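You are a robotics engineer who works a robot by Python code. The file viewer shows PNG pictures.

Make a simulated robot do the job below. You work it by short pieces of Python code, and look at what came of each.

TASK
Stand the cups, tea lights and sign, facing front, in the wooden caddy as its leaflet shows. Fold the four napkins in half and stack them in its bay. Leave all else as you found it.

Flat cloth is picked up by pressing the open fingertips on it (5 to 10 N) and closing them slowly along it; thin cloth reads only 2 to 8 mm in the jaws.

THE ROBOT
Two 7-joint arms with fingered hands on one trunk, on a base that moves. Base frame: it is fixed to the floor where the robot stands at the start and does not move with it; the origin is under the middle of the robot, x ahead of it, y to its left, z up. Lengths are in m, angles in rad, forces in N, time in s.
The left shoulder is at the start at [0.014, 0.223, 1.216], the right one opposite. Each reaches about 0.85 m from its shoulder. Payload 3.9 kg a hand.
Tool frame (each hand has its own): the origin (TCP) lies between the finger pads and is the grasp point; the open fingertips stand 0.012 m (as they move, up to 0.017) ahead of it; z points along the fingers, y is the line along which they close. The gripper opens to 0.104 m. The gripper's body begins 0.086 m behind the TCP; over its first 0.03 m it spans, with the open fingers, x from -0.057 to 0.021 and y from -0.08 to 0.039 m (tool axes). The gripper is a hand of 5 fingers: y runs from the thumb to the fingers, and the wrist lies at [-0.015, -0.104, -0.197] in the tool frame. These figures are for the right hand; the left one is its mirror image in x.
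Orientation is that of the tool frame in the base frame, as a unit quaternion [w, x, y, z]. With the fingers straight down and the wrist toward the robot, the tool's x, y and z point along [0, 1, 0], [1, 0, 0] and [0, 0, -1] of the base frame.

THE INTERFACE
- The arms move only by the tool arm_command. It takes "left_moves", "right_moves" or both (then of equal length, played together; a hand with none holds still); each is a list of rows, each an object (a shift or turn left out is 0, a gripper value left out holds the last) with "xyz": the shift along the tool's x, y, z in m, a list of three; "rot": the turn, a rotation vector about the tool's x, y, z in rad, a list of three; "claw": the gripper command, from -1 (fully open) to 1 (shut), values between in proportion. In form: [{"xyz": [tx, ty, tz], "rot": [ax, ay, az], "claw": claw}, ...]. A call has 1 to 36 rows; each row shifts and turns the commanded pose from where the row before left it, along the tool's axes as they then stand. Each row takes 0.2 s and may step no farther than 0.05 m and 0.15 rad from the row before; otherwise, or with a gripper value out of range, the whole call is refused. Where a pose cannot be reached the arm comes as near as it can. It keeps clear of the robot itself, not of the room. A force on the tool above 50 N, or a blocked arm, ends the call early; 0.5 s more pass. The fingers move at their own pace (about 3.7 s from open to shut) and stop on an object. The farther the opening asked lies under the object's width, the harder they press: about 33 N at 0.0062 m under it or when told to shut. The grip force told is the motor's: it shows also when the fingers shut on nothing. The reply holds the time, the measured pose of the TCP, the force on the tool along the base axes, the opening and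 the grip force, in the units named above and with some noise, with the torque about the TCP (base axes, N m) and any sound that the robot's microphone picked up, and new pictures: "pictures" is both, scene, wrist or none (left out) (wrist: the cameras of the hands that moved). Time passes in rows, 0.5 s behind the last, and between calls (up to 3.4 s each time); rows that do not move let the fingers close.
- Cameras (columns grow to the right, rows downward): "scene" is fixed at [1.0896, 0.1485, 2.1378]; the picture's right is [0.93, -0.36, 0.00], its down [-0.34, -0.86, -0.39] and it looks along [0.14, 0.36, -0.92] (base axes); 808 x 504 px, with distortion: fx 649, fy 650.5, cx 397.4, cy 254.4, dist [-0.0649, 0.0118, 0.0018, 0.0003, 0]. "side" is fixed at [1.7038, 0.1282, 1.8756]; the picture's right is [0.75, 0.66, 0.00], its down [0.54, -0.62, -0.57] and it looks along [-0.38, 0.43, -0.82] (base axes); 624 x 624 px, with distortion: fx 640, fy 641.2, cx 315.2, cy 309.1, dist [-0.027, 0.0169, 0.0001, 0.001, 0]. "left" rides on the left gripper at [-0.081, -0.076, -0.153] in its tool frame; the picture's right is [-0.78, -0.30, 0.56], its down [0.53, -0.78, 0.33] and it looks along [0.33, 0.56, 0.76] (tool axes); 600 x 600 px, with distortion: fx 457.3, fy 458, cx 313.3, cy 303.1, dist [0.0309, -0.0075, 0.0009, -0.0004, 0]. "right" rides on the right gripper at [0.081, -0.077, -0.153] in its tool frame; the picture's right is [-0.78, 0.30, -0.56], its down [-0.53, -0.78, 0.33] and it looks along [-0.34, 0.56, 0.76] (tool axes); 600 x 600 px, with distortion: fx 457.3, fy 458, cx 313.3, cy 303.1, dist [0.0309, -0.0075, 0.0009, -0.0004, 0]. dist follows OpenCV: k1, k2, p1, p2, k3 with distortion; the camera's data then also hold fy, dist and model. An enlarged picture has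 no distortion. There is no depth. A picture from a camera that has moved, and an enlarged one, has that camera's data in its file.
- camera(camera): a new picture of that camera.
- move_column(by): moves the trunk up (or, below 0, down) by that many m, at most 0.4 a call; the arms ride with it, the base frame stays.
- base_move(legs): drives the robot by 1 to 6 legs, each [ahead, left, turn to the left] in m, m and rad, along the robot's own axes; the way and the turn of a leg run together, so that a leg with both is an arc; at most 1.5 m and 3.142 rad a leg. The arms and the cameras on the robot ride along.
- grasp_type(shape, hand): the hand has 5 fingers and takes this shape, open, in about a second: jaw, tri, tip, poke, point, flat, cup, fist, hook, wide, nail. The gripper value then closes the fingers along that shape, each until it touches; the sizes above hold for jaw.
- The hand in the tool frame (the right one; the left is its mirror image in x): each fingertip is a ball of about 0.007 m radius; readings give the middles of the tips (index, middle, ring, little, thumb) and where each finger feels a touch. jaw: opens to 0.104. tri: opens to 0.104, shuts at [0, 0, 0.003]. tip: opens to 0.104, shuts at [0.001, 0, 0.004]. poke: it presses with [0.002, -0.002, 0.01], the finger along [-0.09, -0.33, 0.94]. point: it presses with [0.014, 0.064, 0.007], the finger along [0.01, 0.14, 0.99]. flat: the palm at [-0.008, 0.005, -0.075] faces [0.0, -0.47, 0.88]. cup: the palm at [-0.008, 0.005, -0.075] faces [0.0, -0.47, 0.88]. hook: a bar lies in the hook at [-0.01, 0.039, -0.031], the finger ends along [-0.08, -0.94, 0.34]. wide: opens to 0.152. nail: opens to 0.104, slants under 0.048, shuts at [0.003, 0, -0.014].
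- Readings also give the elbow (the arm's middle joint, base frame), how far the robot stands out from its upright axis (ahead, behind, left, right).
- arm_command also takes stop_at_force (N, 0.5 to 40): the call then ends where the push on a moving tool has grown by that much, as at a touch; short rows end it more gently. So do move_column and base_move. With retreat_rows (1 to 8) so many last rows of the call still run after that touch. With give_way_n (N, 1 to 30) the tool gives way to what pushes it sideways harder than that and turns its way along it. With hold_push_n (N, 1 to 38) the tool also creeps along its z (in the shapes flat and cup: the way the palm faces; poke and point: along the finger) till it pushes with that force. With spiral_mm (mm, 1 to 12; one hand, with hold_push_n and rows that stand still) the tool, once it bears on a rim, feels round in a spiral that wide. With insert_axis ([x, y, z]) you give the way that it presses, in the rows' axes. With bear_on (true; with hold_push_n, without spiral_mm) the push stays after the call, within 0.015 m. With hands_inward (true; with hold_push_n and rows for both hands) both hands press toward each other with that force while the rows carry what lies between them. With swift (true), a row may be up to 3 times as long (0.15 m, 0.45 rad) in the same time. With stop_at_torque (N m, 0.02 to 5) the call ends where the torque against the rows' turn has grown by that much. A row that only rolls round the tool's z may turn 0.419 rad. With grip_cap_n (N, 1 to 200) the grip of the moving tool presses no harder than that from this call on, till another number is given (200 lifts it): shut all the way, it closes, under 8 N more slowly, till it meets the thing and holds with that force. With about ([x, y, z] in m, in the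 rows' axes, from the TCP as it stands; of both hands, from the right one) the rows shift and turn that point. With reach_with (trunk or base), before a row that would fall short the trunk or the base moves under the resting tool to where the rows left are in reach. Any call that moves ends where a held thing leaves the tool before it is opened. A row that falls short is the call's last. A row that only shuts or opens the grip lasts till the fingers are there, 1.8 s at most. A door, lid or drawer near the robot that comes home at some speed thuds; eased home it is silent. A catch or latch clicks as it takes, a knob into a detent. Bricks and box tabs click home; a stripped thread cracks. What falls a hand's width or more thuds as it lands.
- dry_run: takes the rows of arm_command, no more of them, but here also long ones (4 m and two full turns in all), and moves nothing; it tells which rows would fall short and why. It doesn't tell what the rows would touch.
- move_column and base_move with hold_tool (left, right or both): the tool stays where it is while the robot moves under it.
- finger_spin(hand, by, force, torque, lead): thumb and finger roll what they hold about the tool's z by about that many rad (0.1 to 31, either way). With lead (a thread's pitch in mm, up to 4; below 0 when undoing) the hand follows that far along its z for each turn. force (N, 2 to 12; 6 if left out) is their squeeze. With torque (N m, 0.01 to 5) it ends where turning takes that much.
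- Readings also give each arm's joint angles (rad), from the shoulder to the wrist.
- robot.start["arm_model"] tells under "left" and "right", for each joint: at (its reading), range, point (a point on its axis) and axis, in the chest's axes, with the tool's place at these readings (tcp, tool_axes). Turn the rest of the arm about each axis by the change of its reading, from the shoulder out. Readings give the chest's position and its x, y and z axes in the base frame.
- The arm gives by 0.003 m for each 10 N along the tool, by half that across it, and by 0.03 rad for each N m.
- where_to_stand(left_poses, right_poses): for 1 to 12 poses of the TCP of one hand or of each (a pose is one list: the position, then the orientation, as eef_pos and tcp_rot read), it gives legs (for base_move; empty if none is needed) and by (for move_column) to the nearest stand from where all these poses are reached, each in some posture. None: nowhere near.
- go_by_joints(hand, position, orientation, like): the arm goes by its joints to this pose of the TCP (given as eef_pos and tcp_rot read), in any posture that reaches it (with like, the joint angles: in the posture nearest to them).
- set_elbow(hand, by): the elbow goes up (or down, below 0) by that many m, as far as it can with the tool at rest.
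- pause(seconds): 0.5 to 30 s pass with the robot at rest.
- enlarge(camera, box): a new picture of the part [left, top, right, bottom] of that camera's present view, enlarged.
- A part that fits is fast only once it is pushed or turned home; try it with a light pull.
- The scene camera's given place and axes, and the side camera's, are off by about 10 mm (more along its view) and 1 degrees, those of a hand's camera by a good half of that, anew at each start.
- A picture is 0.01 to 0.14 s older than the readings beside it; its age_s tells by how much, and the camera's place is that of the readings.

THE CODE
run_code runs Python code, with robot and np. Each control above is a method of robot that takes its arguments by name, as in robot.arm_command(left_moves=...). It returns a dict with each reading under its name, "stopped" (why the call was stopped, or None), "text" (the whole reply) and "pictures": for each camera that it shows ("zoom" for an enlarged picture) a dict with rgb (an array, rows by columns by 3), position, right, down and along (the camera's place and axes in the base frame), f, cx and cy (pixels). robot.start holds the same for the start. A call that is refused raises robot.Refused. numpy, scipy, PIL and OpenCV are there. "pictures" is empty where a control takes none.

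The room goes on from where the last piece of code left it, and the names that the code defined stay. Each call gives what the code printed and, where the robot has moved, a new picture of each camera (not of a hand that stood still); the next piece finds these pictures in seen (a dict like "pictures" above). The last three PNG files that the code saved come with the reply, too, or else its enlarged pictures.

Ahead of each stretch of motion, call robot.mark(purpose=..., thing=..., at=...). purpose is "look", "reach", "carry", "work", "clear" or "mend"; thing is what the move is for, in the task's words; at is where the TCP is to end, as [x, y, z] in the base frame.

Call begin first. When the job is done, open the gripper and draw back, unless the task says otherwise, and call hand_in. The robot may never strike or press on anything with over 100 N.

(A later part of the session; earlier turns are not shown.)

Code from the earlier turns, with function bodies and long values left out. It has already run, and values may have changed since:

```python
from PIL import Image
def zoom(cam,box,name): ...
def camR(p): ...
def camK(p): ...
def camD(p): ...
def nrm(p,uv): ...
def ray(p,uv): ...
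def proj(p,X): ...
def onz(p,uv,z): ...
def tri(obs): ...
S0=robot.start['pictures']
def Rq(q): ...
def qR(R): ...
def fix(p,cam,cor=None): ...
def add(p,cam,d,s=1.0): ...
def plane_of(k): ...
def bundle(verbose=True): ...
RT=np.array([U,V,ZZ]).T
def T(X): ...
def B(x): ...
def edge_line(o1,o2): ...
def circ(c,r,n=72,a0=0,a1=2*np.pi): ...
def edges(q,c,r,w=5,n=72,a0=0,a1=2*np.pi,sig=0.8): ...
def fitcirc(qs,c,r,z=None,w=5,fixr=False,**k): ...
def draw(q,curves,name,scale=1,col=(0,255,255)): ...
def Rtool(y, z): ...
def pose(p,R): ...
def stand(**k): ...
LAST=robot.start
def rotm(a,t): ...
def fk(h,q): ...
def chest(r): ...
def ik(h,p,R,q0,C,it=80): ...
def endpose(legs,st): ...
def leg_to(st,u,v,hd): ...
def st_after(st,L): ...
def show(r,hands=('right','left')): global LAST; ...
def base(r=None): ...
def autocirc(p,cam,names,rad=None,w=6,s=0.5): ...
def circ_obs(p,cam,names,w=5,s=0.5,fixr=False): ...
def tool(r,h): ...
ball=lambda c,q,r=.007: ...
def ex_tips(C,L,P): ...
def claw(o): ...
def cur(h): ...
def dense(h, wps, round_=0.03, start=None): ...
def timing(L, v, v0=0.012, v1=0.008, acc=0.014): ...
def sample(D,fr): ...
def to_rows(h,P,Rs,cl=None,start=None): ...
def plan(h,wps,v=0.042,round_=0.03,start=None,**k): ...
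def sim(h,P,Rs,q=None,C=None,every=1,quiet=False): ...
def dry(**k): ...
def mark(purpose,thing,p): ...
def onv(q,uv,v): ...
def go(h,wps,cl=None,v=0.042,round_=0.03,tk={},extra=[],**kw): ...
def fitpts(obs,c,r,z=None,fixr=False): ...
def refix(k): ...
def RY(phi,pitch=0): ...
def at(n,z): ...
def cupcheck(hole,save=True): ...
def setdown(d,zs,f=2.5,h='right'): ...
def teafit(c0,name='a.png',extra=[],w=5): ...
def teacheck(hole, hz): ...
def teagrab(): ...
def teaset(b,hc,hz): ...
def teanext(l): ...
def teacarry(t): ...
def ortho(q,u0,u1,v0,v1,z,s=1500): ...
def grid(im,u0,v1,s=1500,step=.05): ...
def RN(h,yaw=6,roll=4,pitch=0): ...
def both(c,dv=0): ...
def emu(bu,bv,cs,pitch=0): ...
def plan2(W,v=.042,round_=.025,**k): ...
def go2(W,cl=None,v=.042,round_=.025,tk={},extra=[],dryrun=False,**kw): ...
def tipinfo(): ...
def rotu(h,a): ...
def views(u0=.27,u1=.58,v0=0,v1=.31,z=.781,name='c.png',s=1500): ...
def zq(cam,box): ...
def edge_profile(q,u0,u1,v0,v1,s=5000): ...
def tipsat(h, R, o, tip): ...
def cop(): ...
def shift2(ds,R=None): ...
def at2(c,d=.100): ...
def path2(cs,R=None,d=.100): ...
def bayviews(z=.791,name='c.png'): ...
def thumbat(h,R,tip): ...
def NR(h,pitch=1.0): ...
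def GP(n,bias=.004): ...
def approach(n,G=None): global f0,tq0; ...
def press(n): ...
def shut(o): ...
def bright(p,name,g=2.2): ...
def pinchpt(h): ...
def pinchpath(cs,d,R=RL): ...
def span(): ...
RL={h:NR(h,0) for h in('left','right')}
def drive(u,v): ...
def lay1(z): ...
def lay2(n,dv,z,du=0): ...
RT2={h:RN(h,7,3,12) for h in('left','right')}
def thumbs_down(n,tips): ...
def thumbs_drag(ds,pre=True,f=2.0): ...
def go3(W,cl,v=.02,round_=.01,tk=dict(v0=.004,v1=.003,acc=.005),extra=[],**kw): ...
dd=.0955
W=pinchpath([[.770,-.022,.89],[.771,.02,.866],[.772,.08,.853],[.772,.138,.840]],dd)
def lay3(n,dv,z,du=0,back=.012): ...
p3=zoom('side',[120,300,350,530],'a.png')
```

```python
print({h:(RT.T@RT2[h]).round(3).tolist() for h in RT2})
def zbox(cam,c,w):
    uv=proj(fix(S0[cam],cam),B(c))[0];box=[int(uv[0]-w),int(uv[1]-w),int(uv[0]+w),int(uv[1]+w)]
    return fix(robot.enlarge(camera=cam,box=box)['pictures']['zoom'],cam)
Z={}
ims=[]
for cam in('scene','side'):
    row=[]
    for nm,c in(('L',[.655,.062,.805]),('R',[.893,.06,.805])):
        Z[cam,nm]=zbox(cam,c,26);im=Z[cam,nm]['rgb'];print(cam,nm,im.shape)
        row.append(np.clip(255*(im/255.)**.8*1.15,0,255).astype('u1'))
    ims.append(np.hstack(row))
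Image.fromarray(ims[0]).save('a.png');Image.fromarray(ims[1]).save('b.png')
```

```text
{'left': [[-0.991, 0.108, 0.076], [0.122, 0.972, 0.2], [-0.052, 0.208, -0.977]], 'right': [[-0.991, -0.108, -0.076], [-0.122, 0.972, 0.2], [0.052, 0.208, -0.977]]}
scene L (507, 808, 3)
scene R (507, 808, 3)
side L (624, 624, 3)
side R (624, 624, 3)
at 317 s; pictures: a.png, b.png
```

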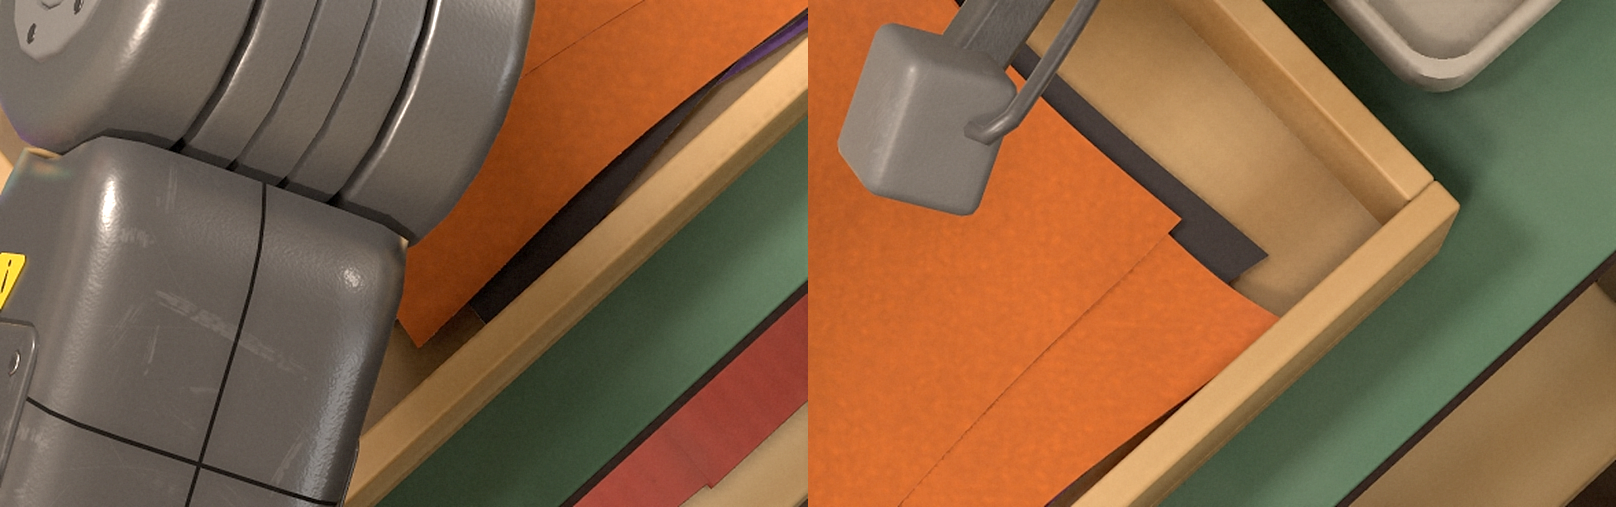

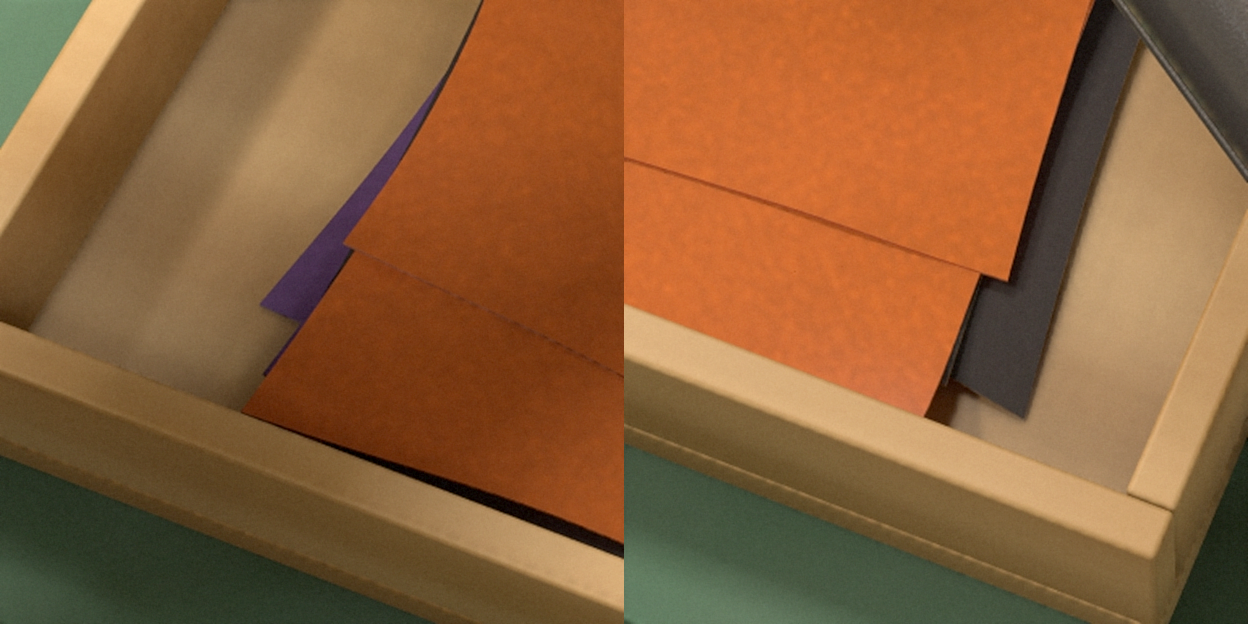

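```python
def tr(nm,a,b):
    X,e=tri([(Z['scene',nm],a),(Z['side',nm],b)]);return T(X).round(4),round(e,4)
print('top R',tr('R',(1182-808,219),(1008-624,281)))
print('purple/black R',tr('R',(1268-808,256),(1028-624,418)))
print('wall corner',tr('R',(1459-808,206),(1171-624,511)))
print('bottom L',tr('L',(417,348),(242,411)))
for z in(.80,.805,.81):
    print(z,'topL',T(onz(Z['side','L'],(343,244),z)).round(4),'botR',T(onz(Z['scene','R'],(1280-808,318),z)).round(4))
```

```text
top R (array([0.8975, 0.0732, 0.7934]), np.float64(0.0002))
purple/black R (array([0.9076, 0.056 , 0.7874]), np.float64(0.0005))
wall corner (array([0.9376, 0.0352, 0.8221]), np.float64(0.0034))
bottom L (array([0.646 , 0.0487, 0.7911]), np.float64(0.0001))
0.8 topL [0.6502 0.0773 0.8   ] botR [0.8963 0.0423 0.8   ]
0.805 topL [0.6523 0.0753 0.805 ] botR [0.8949 0.0417 0.805 ]
0.81 topL [0.6545 0.0733 0.81  ] botR [0.8936 0.0411 0.81  ]
at 317 s; pictures: none, as the robot has not moved
```

```python
tips={'left':[.678,.099,.813],'right':[.868,.097,.813]}
g={h:thumbat(h,RT2[h],tips[h]) for h in tips};mark('work','orange napkin',g['right']+[0,-.025,-.005])
W={h:[(g[h]+[0,.004,.025],RT2[h]),(g[h],RT2[h])] for h in g}
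r=go3(W,{},v=.025,round_=.015,tk=dict(v0=.008,v1=.002,acc=.006),extra=[{},{},{}]);tipinfo()
F0={h:np.array(r[h+'_mean force']) for h in g}
def edgeviews(name='c.png',z=.797):
    out=[];Q={}
    for cam in('left','right'):
        p=fix(robot.camera(camera=cam)['pictures'][cam],cam);Q[cam]=p
    for cam in('scene','side'):
        uv=proj(fix(S0[cam],cam),B([[.62,.02,z],[.93,.02,z],[.62,.2,z],[.93,.2,z]]))
        Q[cam]=fix(robot.enlarge(camera=cam,box=[int(uv[:,0].min()),int(uv[:,1].min()),int(uv[:,0].max()),int(uv[:,1].max())])['pictures']['zoom'],cam)
    o=[grid(np.clip(255*(ortho(Q[c],.62,.93,.02,.2,z,2400)/255.)**.8*1.1,0,255).astype('u1'),.62,.2,2400) for c in('scene','side','left','right')]
    Image.fromarray(np.vstack([np.hstack(o[:2]),np.hstack(o[2:])])).save(name);return Q
Q0=edgeviews()
```

```text
11 rows
t 319.7 stopped None
right p [0.8667 0.1151 0.819 ] y [-0.111  0.973  0.202] z [-0.075  0.194 -0.978] F [ 0.5 -0.2 -0.2] open 0.0213 grip 0.1
left p [0.6803 0.1163 0.8191] y [0.105 0.972 0.212] z [ 0.075  0.205 -0.976] F [-0.1 -0.5  0.7] open 0.022 grip 0.1
{'left_mean force': [0.03, -0.59, 0.63], 'right_mean force': [0.6, 0.0, -0.24], "left joints allow a turn about the tool's z of": [3.665, -1.92], "right joints allow a turn about the tool's z of": [2.094, -3.665]}
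left [[0.6884, 0.1332, 0.8195], [0.672, 0.1365, 0.8185], [0.655, 0.1374, 0.8203], [0.6783, 0.0988, 0.8129]] torque [-0.    0.02  0.  ]
right [[0.8582, 0.1323, 0.8191], [0.8746, 0.1345, 0.8178], [0.8923, 0.1362, 0.8208], [0.8684, 0.097, 0.8131]] torque [0.02 0.07 0.03]
at 320 s; pictures: scene, right, left, side, c.png
```

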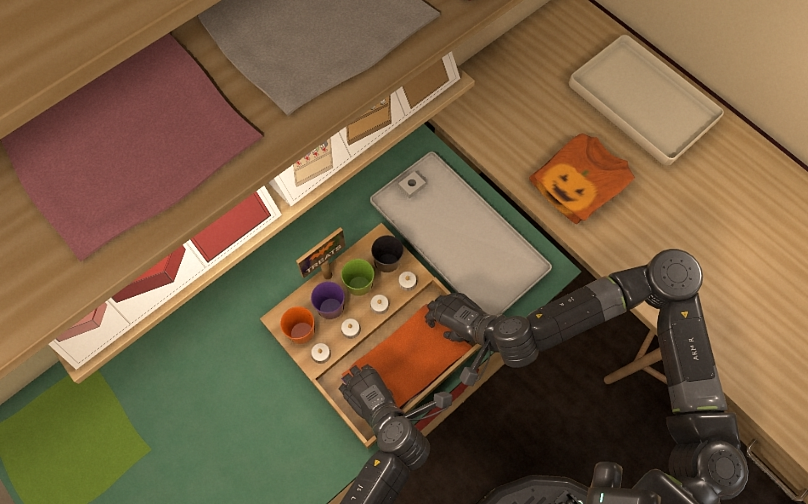

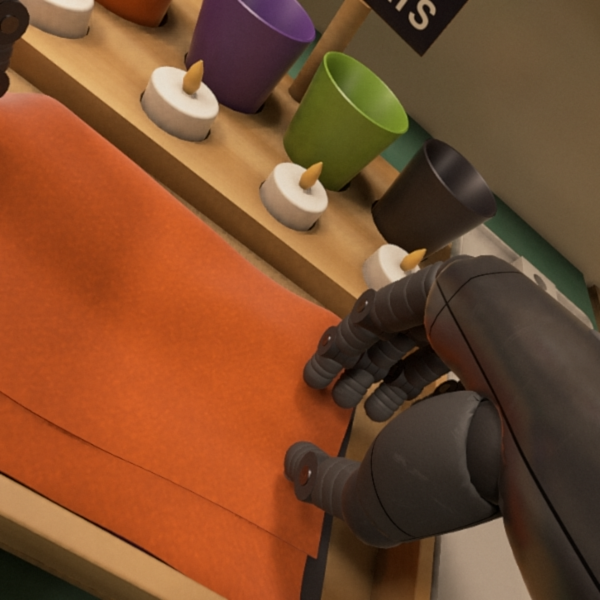

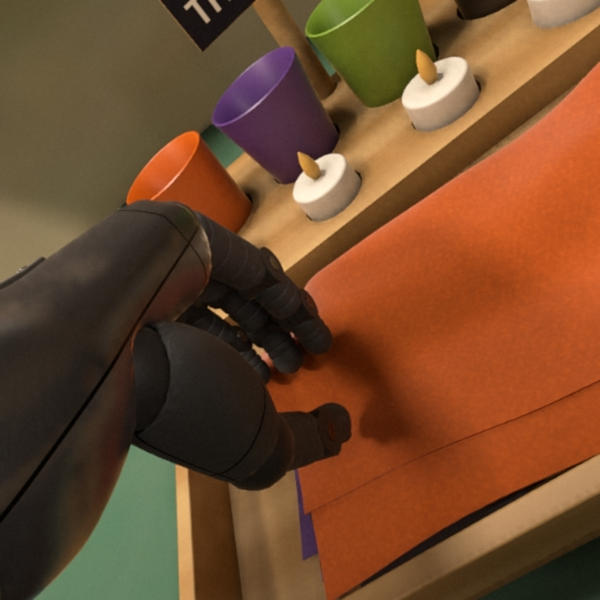

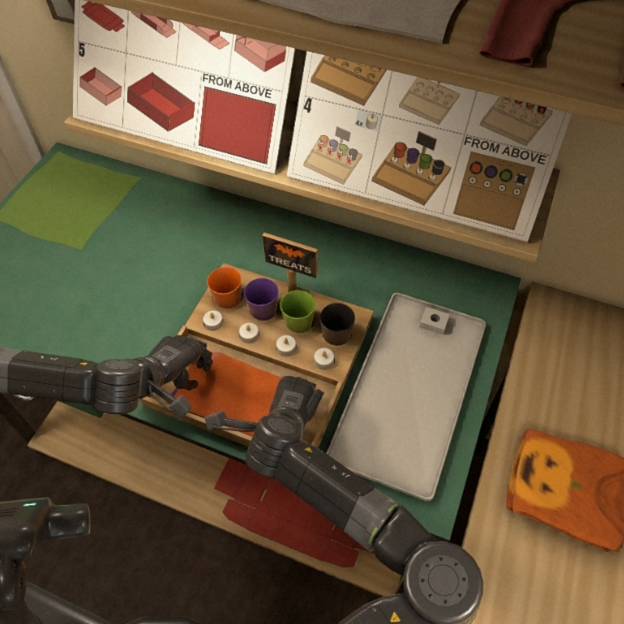

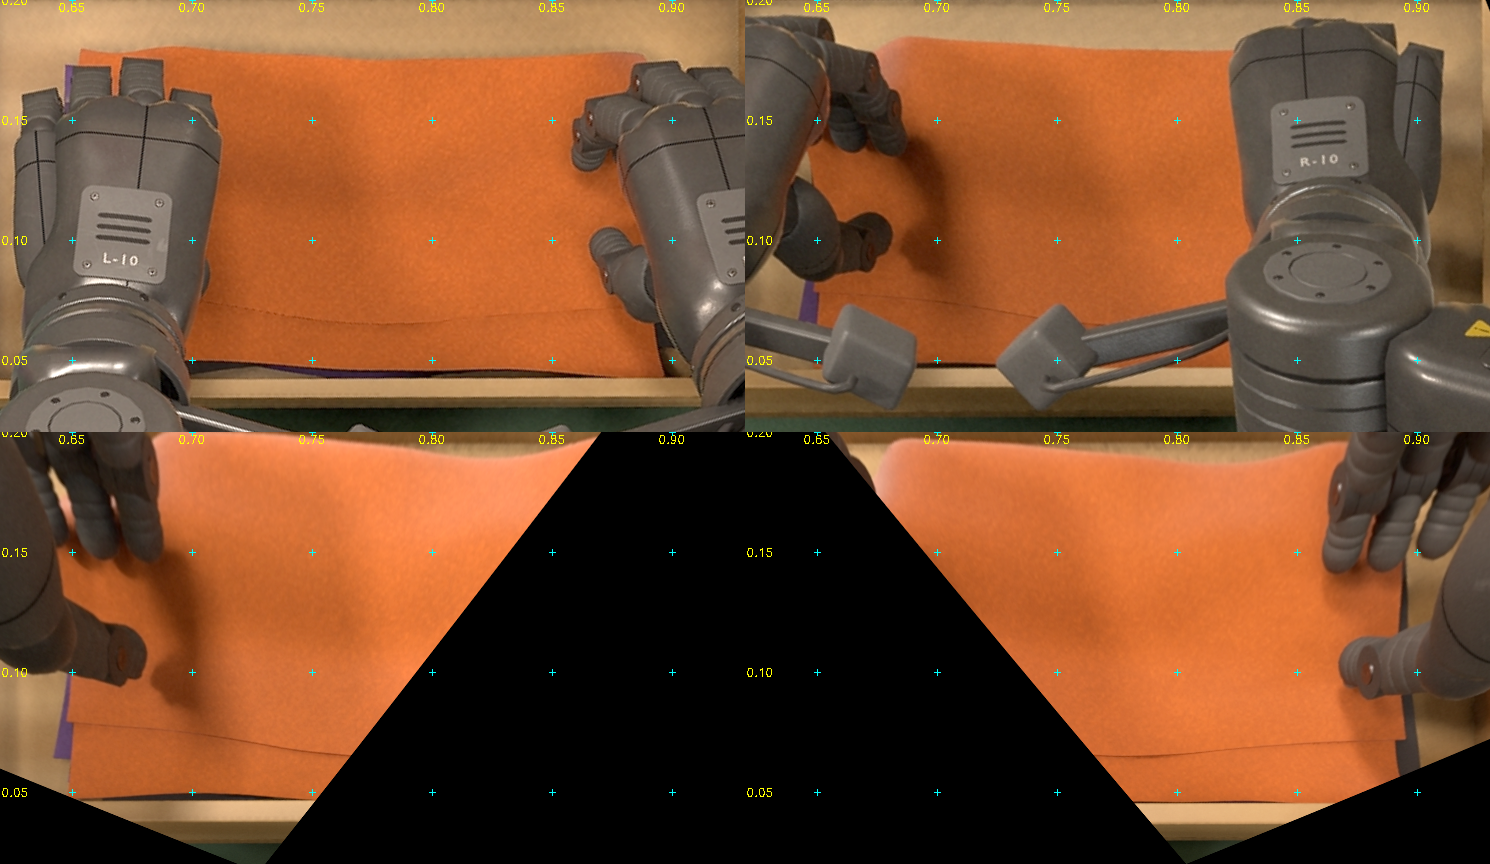

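```python
def nudge(ds,still=3,n=None):
    n=n or max(1,int(np.ceil(max(np.linalg.norm(d) for d in ds.values())/.003)));fr=np.arange(1,n+1)/n
    mv={}
    for h,d in ds.items():
        p,R=cur(h);mv[h+'_moves']=to_rows(h,[p+np.array(d)*k for k in fr],[R]*n)+[{}]*still
    r=robot.arm_command(**mv);show(r)
    for h in ds:
        p,R=cur(h);print(h,'thumb',(p+RT.T@R@np.array(LAST[h+'_fingertips'][4])).round(4),'dF',((np.array(r[h+'_mean force'])-F0[h])@RT).round(2) if still>1 else '',r.get(h+'_touch'))
nudge({'left':[0,0,-.0065],'right':[0,0,-.0065]})
p1=zoom('right',[220,350,440,570],'a.png');p2=zoom('left',[220,310,440,530],'b.png')
for p,nm in((p1,'a.png'),(p2,'b.png')): bright(p,nm,1.6)
```

```text
t 321.0 stopped None
right p [0.8666 0.1149 0.8126] y [-0.111  0.973  0.202] z [-0.075  0.194 -0.978] F [ 0.6 -0.2 -0.2] open 0.0213 grip 0.1
left p [0.68   0.1162 0.8131] y [0.105 0.972 0.212] z [ 0.075  0.205 -0.976] F [-0.1 -0.5  0.6] open 0.022 grip 0.1
{'left_mean force': [0.18, -0.47, 0.6], 'right_mean force': [0.46, 0.02, -0.27], "left joints allow a turn about the tool's z of": [3.665, -1.92], "right joints allow a turn about the tool's z of": [1.92, -0.698]}
left thumb [0.678  0.0987 0.8069] dF [ 0.18  0.06 -0.03] None
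right thumb [0.8683 0.0968 0.8067] dF [-0.13  0.07 -0.03] None
at 321 s; pictures: scene, right, left, side, a.png, b.png
```

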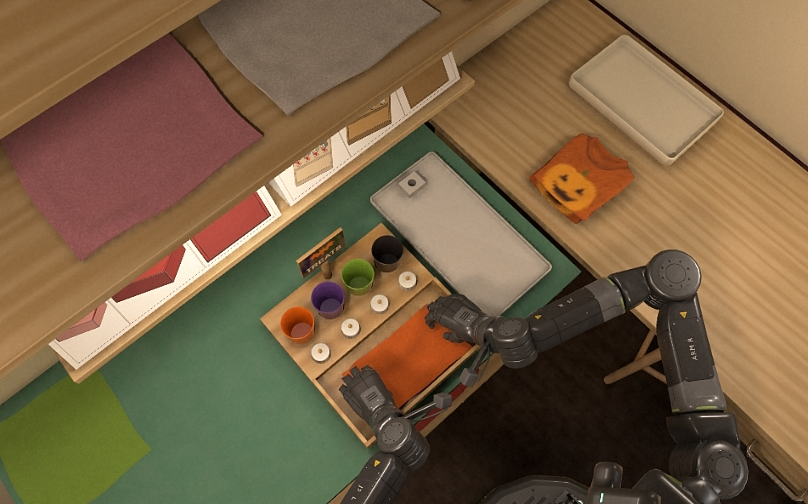

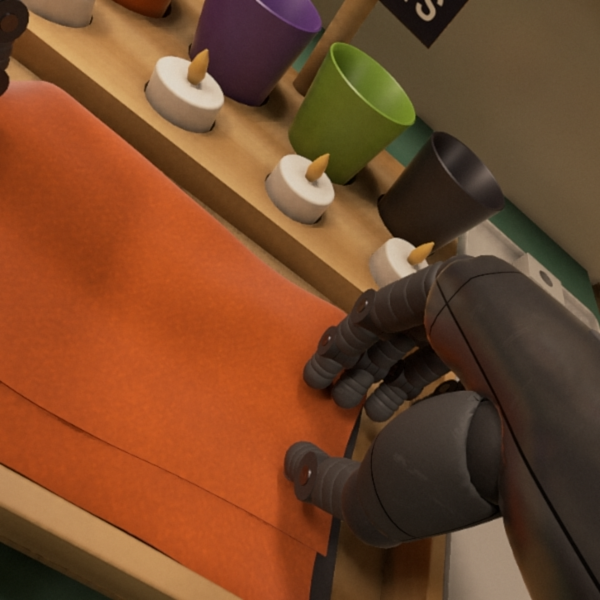

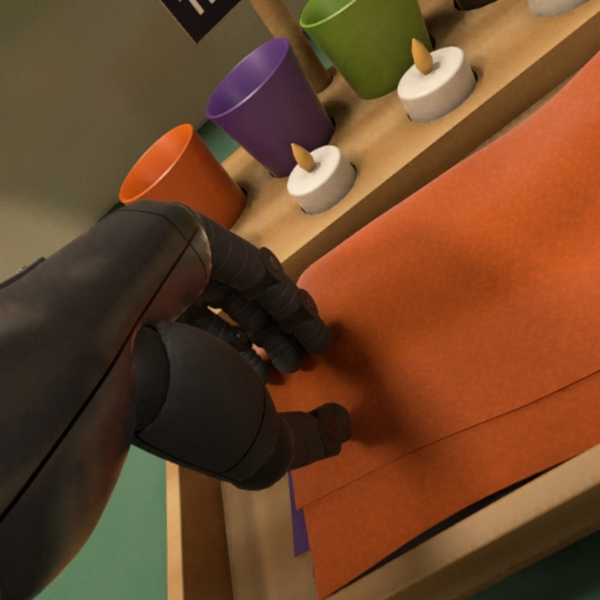

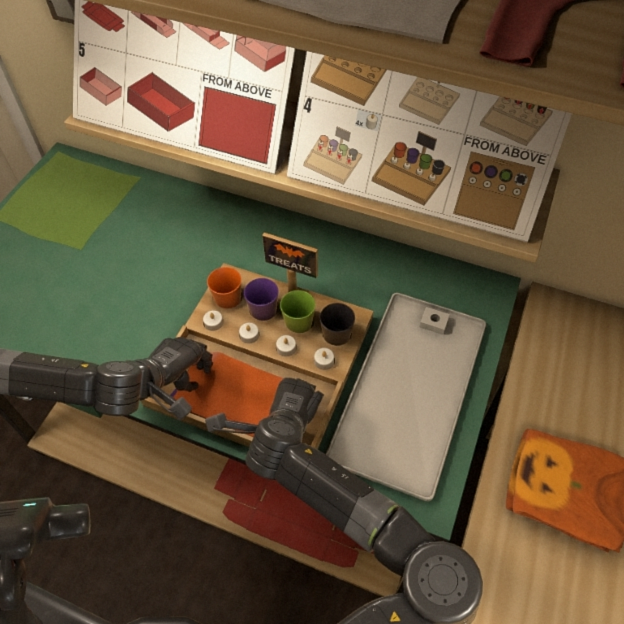

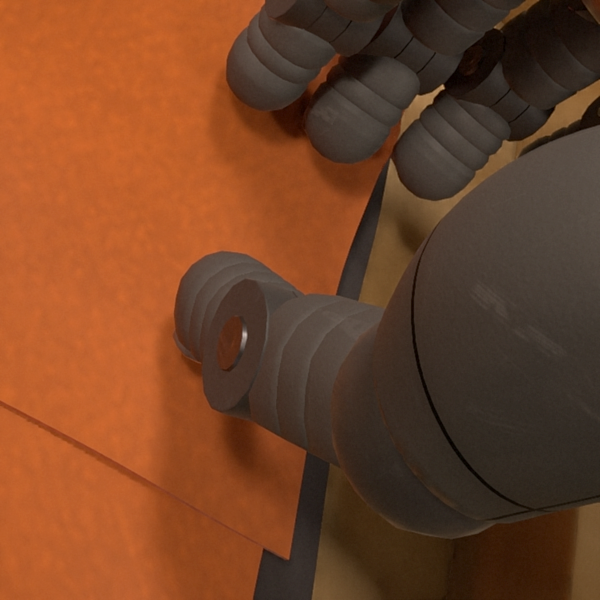

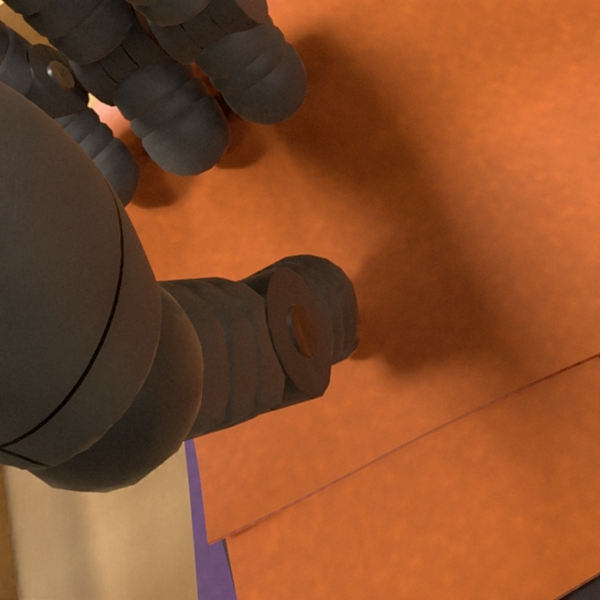

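```python
nudge({'left':[0,0,-.002],'right':[0,0,-.002]})
Q1=edgeviews()
```

```text
t 321.9 stopped None
right p [0.8667 0.1152 0.811 ] y [-0.111  0.973  0.202] z [-0.075  0.194 -0.978] F [ 0.5 -0.2 -0.2] open 0.0213 grip 0.1
left p [0.68   0.1167 0.8105] y [0.105 0.972 0.212] z [ 0.075  0.205 -0.976] F [-0.4 -0.6  0.7] open 0.022 grip 0.0
{'left_mean force': [0.07, -0.61, 0.75], 'right_mean force': [0.55, 0.04, -0.21], "left joints allow a turn about the tool's z of": [3.665, -1.92], "right joints allow a turn about the tool's z of": [1.92, -0.698]}
left thumb [0.6781 0.0992 0.8043] dF [ 0.03 -0.03  0.12] None
right thumb [0.8684 0.0971 0.8051] dF [-0.03  0.05  0.03] None
at 322 s; pictures: scene, side, c.png
```

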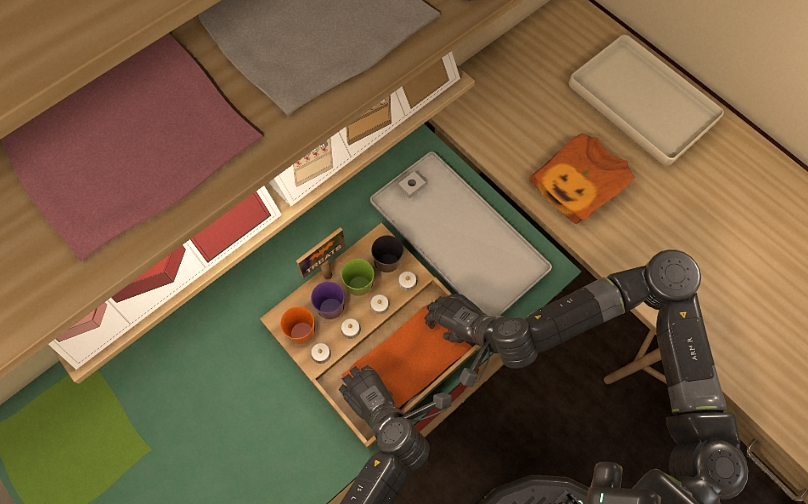

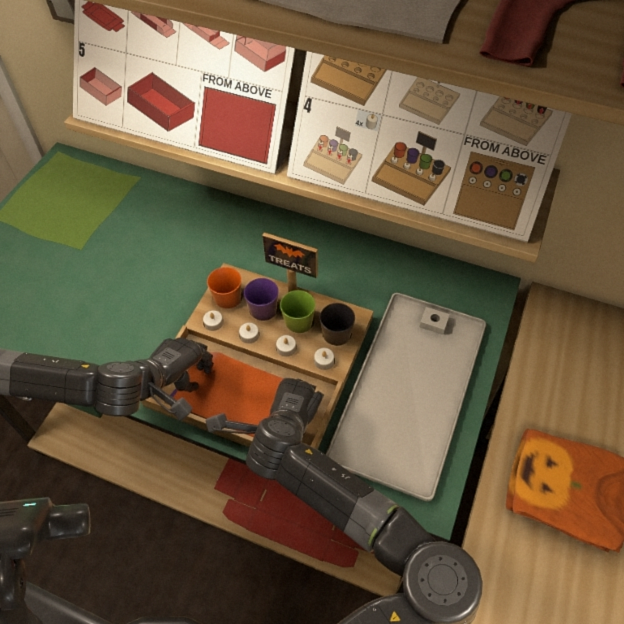

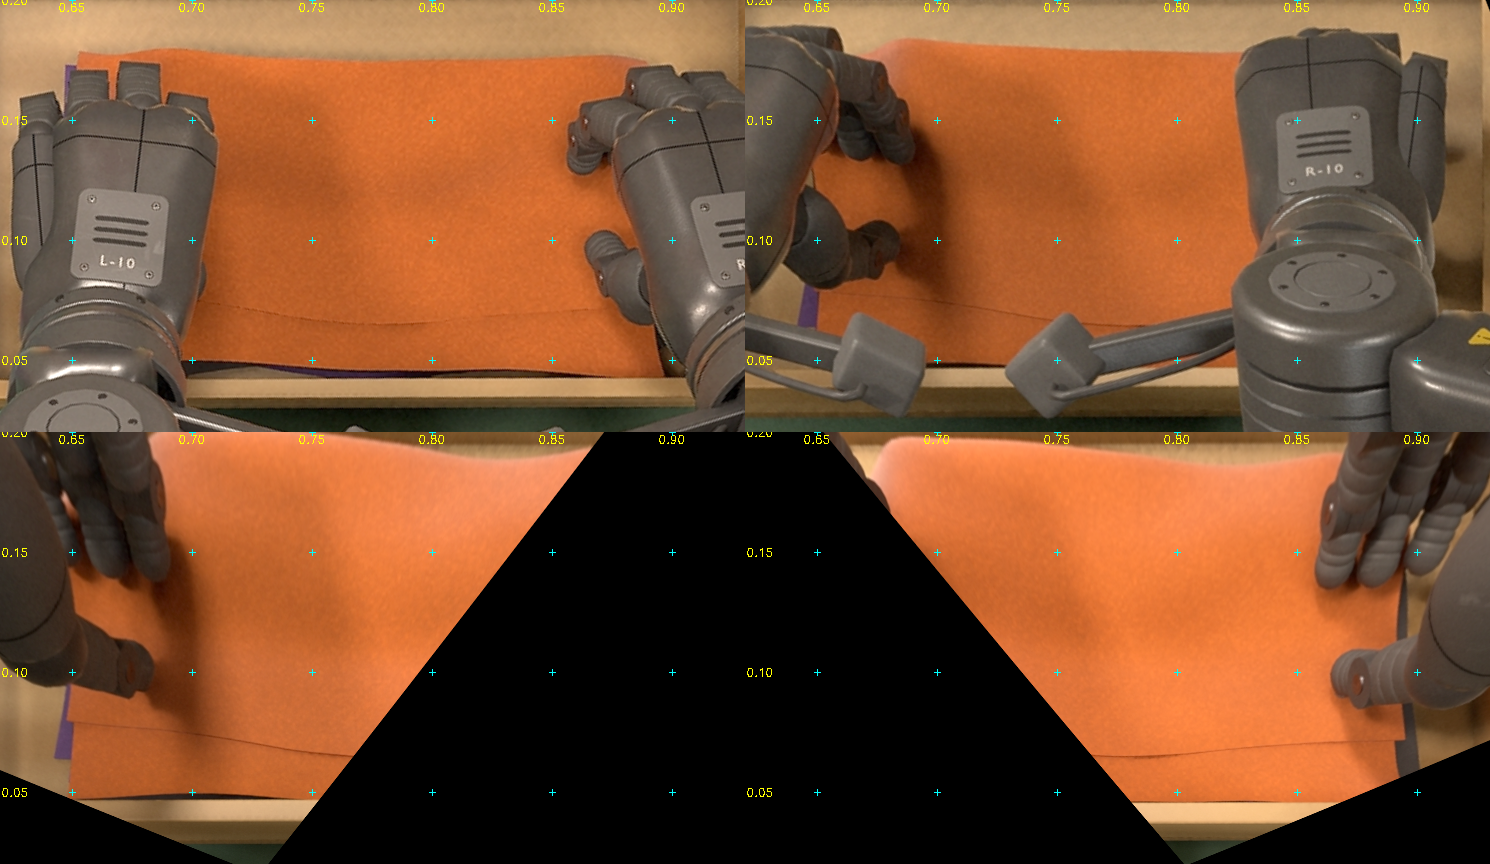

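```python
nudge({'left':[0,-.007,-.0008],'right':[0,-.007,-.0015]})
Q1=edgeviews()
```

```text
t 323.3 stopped None
right p [0.8662 0.1081 0.8094] y [-0.111  0.973  0.202] z [-0.075  0.194 -0.978] F [ 0.6 -0.1 -0.1] open 0.0213 grip 0.1
left p [0.6804 0.1097 0.8097] y [0.105 0.972 0.212] z [ 0.075  0.205 -0.976] F [-0.1 -0.3  0.7] open 0.022 grip 0.0
{'left_mean force': [0.06, -0.35, 0.61], 'right_mean force': [0.63, -0.01, -0.04], "left joints allow a turn about the tool's z of": [0.873, -1.92], "right joints allow a turn about the tool's z of": [1.92, -0.698]}
left thumb [0.6785 0.0921 0.8035] dF [ 0.11  0.22 -0.02] None
right thumb [0.8679 0.09   0.8035] dF [ 0.03 -0.02  0.2 ] None
at 323 s; pictures: scene, right, left, side, c.png
```

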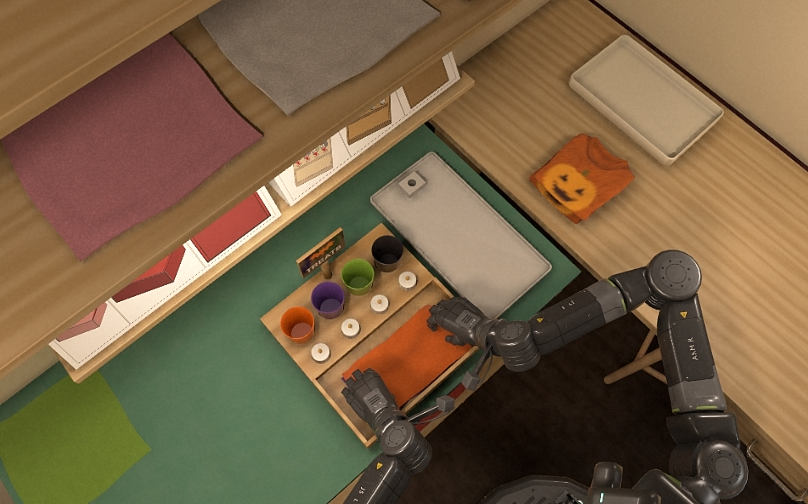

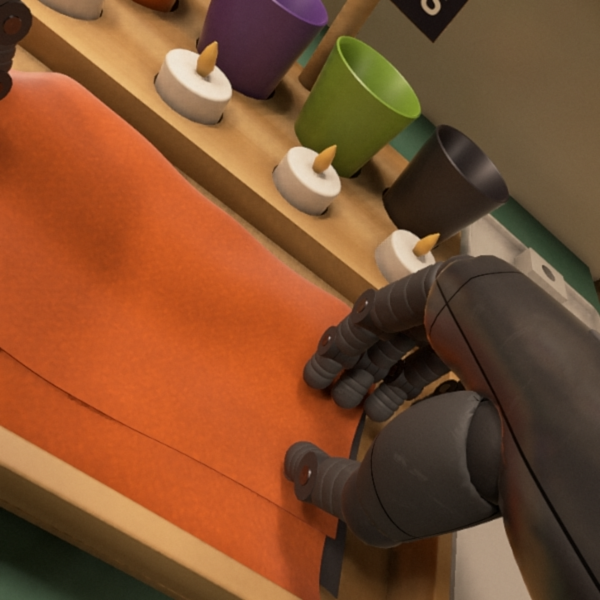

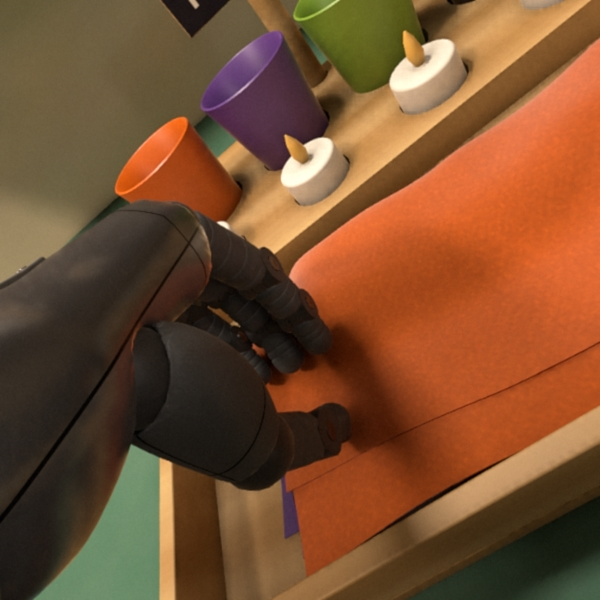

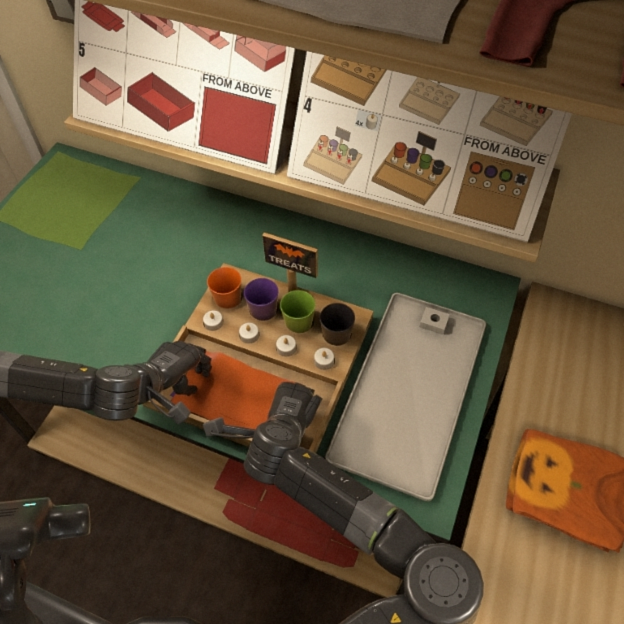

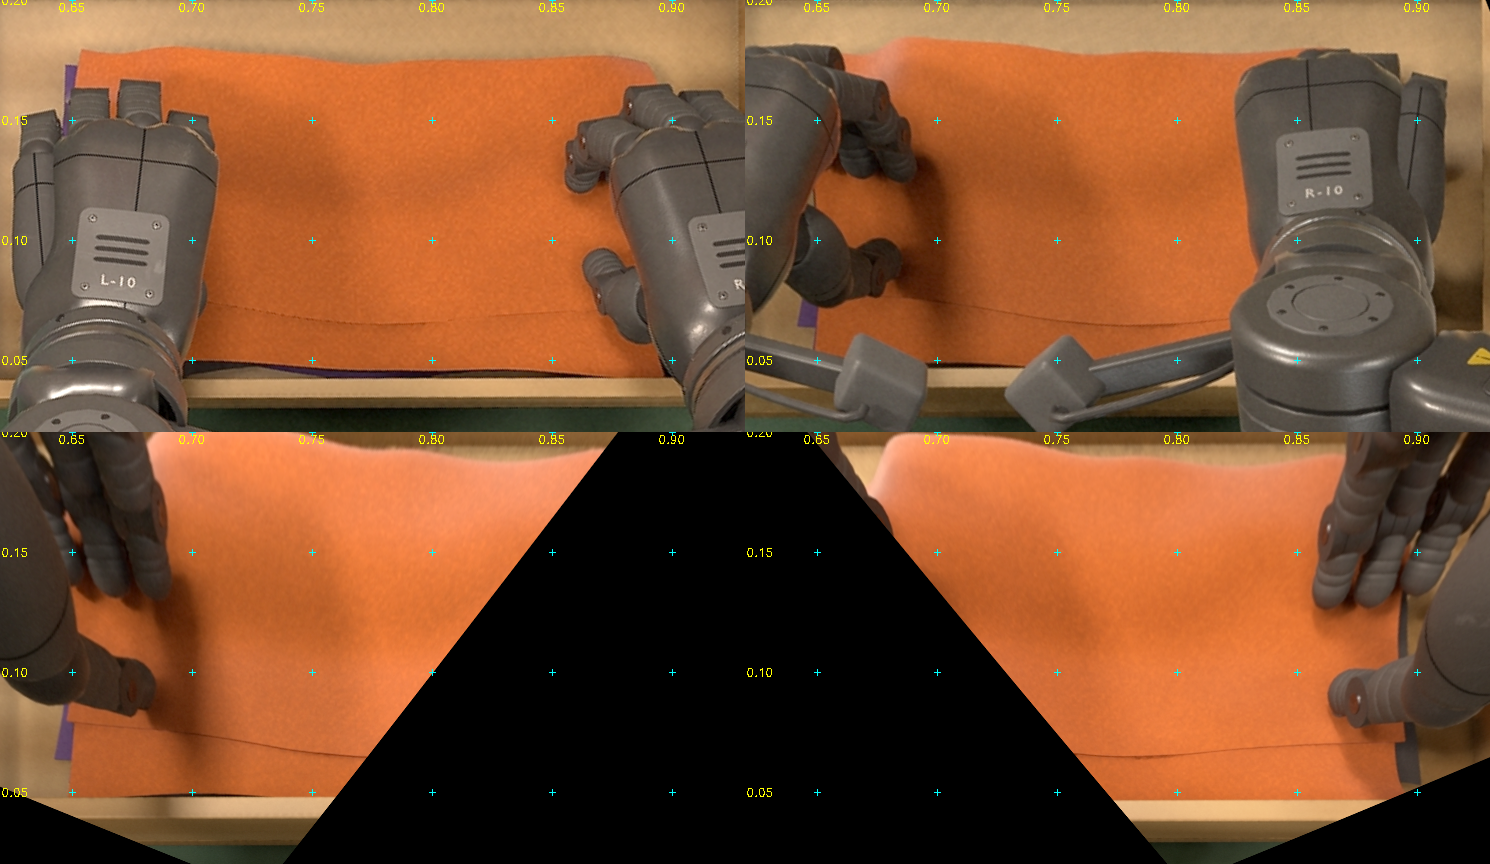

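```python
mv={}
for h in('left','right'):
    p,R=cur(h);mv[h+'_moves']=to_rows(h,[p+[0,.003,0],p+[0,.006,0],p+[0,.006,-.0016]],[R]*3)+[{}]*4
r=robot.arm_command(**mv);show(r)
for h in('left','right'):
    p,R=cur(h);print(h,'thumb',(p+RT.T@R@np.array(LAST[h+'_fingertips'][4])).round(4),'dF',((np.array(r[h+'_mean force'])-F0[h])@RT).round(2),r.get(h+'_touch'))
```

```text
t 324.9 stopped None
right p [0.8665 0.114  0.808 ] y [-0.111  0.973  0.202] z [-0.075  0.194 -0.978] F [ 0.5 -0.5  0.5] open 0.0213 grip 0.0
left p [0.6799 0.1156 0.8083] y [0.105 0.972 0.212] z [ 0.075  0.205 -0.976] F [ 0.2 -0.7  1. ] open 0.022 grip 0.1
{'left_mean force': [0.23, -0.41, 0.77], 'right_mean force': [0.65, -0.31, 0.53], "left joints allow a turn about the tool's z of": [0.873, -1.92], "right joints allow a turn about the tool's z of": [1.92, -0.698]}
left thumb [0.6779 0.0981 0.8021] dF [0.25 0.1  0.14] None
right thumb [0.8682 0.0959 0.8021] dF [-0.06 -0.31  0.77] None
at 325 s; pictures: scene, right, left, side
```

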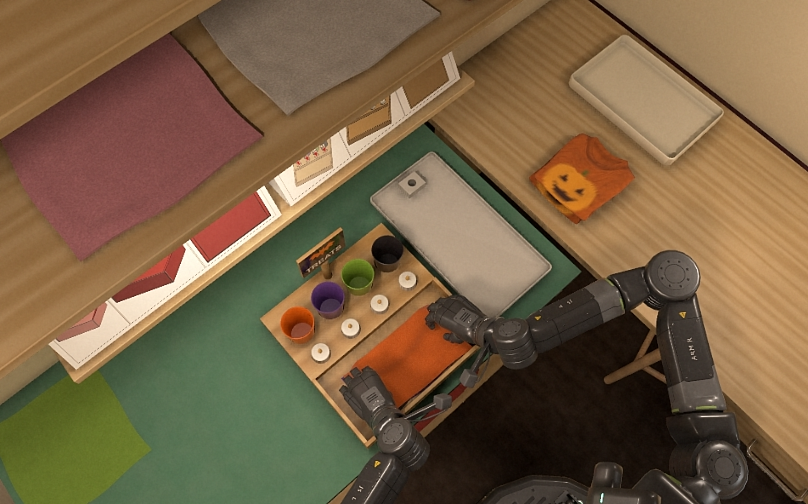

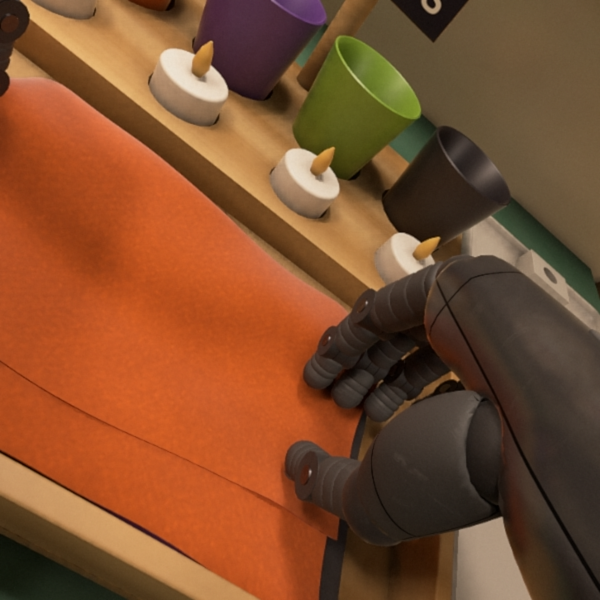

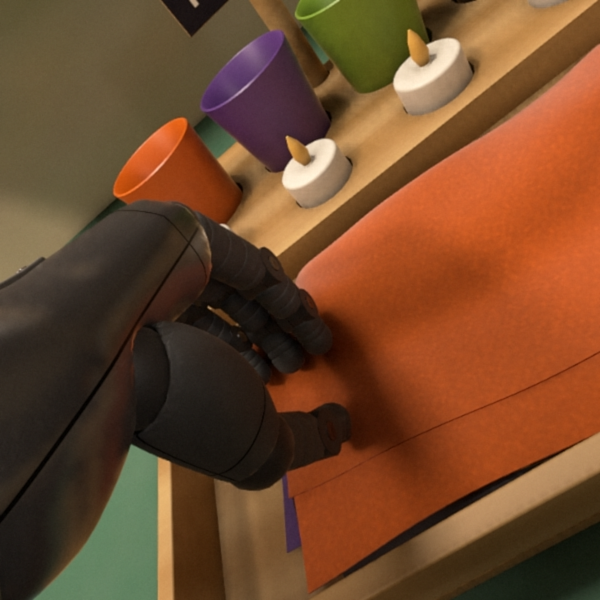

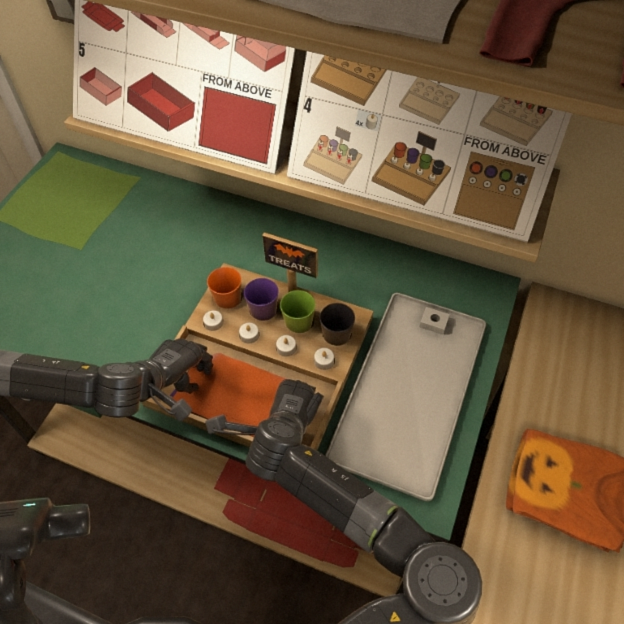

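```python
def strip(Q):
    a=grid(np.clip(255*(ortho(Q['left'],.63,.77,.035,.115,.796,5000)/255.)**.8*1.15,0,255).astype('u1'),.63,.115,5000,.01*2)
    b=grid(np.clip(255*(ortho(Q['right'],.78,.92,.035,.115,.796,5000)/255.)**.8*1.15,0,255).astype('u1'),.78,.115,5000,.01*2)
    return np.hstack([a,b])
def hq(): return {c:fix(robot.camera(camera=c)['pictures'][c],c) for c in('left','right')}
Qa=hq()
nudge({'left':[0,-.010,-.0008],'right':[0,-.010,0]},n=3)
Qb=hq()
Image.fromarray(np.vstack([strip(Q0),strip(Qa),strip(Qb)])).save('c.png')
```

```text
t 326.7 stopped None
right p [0.8662 0.1046 0.8079] y [-0.111  0.973  0.202] z [-0.075  0.194 -0.978] F [0.6 0.4 1.2] open 0.0217 grip 0.0
left p [0.6801 0.1056 0.8078] y [0.105 0.972 0.212] z [ 0.075  0.205 -0.976] F [ 0.1 -0.1  1.1] open 0.0228 grip 0.0
{'left_mean force': [-0.06, -0.15, 1.29], 'right_mean force': [0.49, 0.51, 0.85], "left joints allow a turn about the tool's z of": [0.873, -1.92], "right joints allow a turn about the tool's z of": [1.92, -0.698]}
left thumb [0.6782 0.088  0.8016] dF [0.06 0.45 0.66] None
right thumb [0.8678 0.0865 0.802 ] dF [0.06 0.52 1.09] None
at 327 s; pictures: scene, right, left, side, c.png
```

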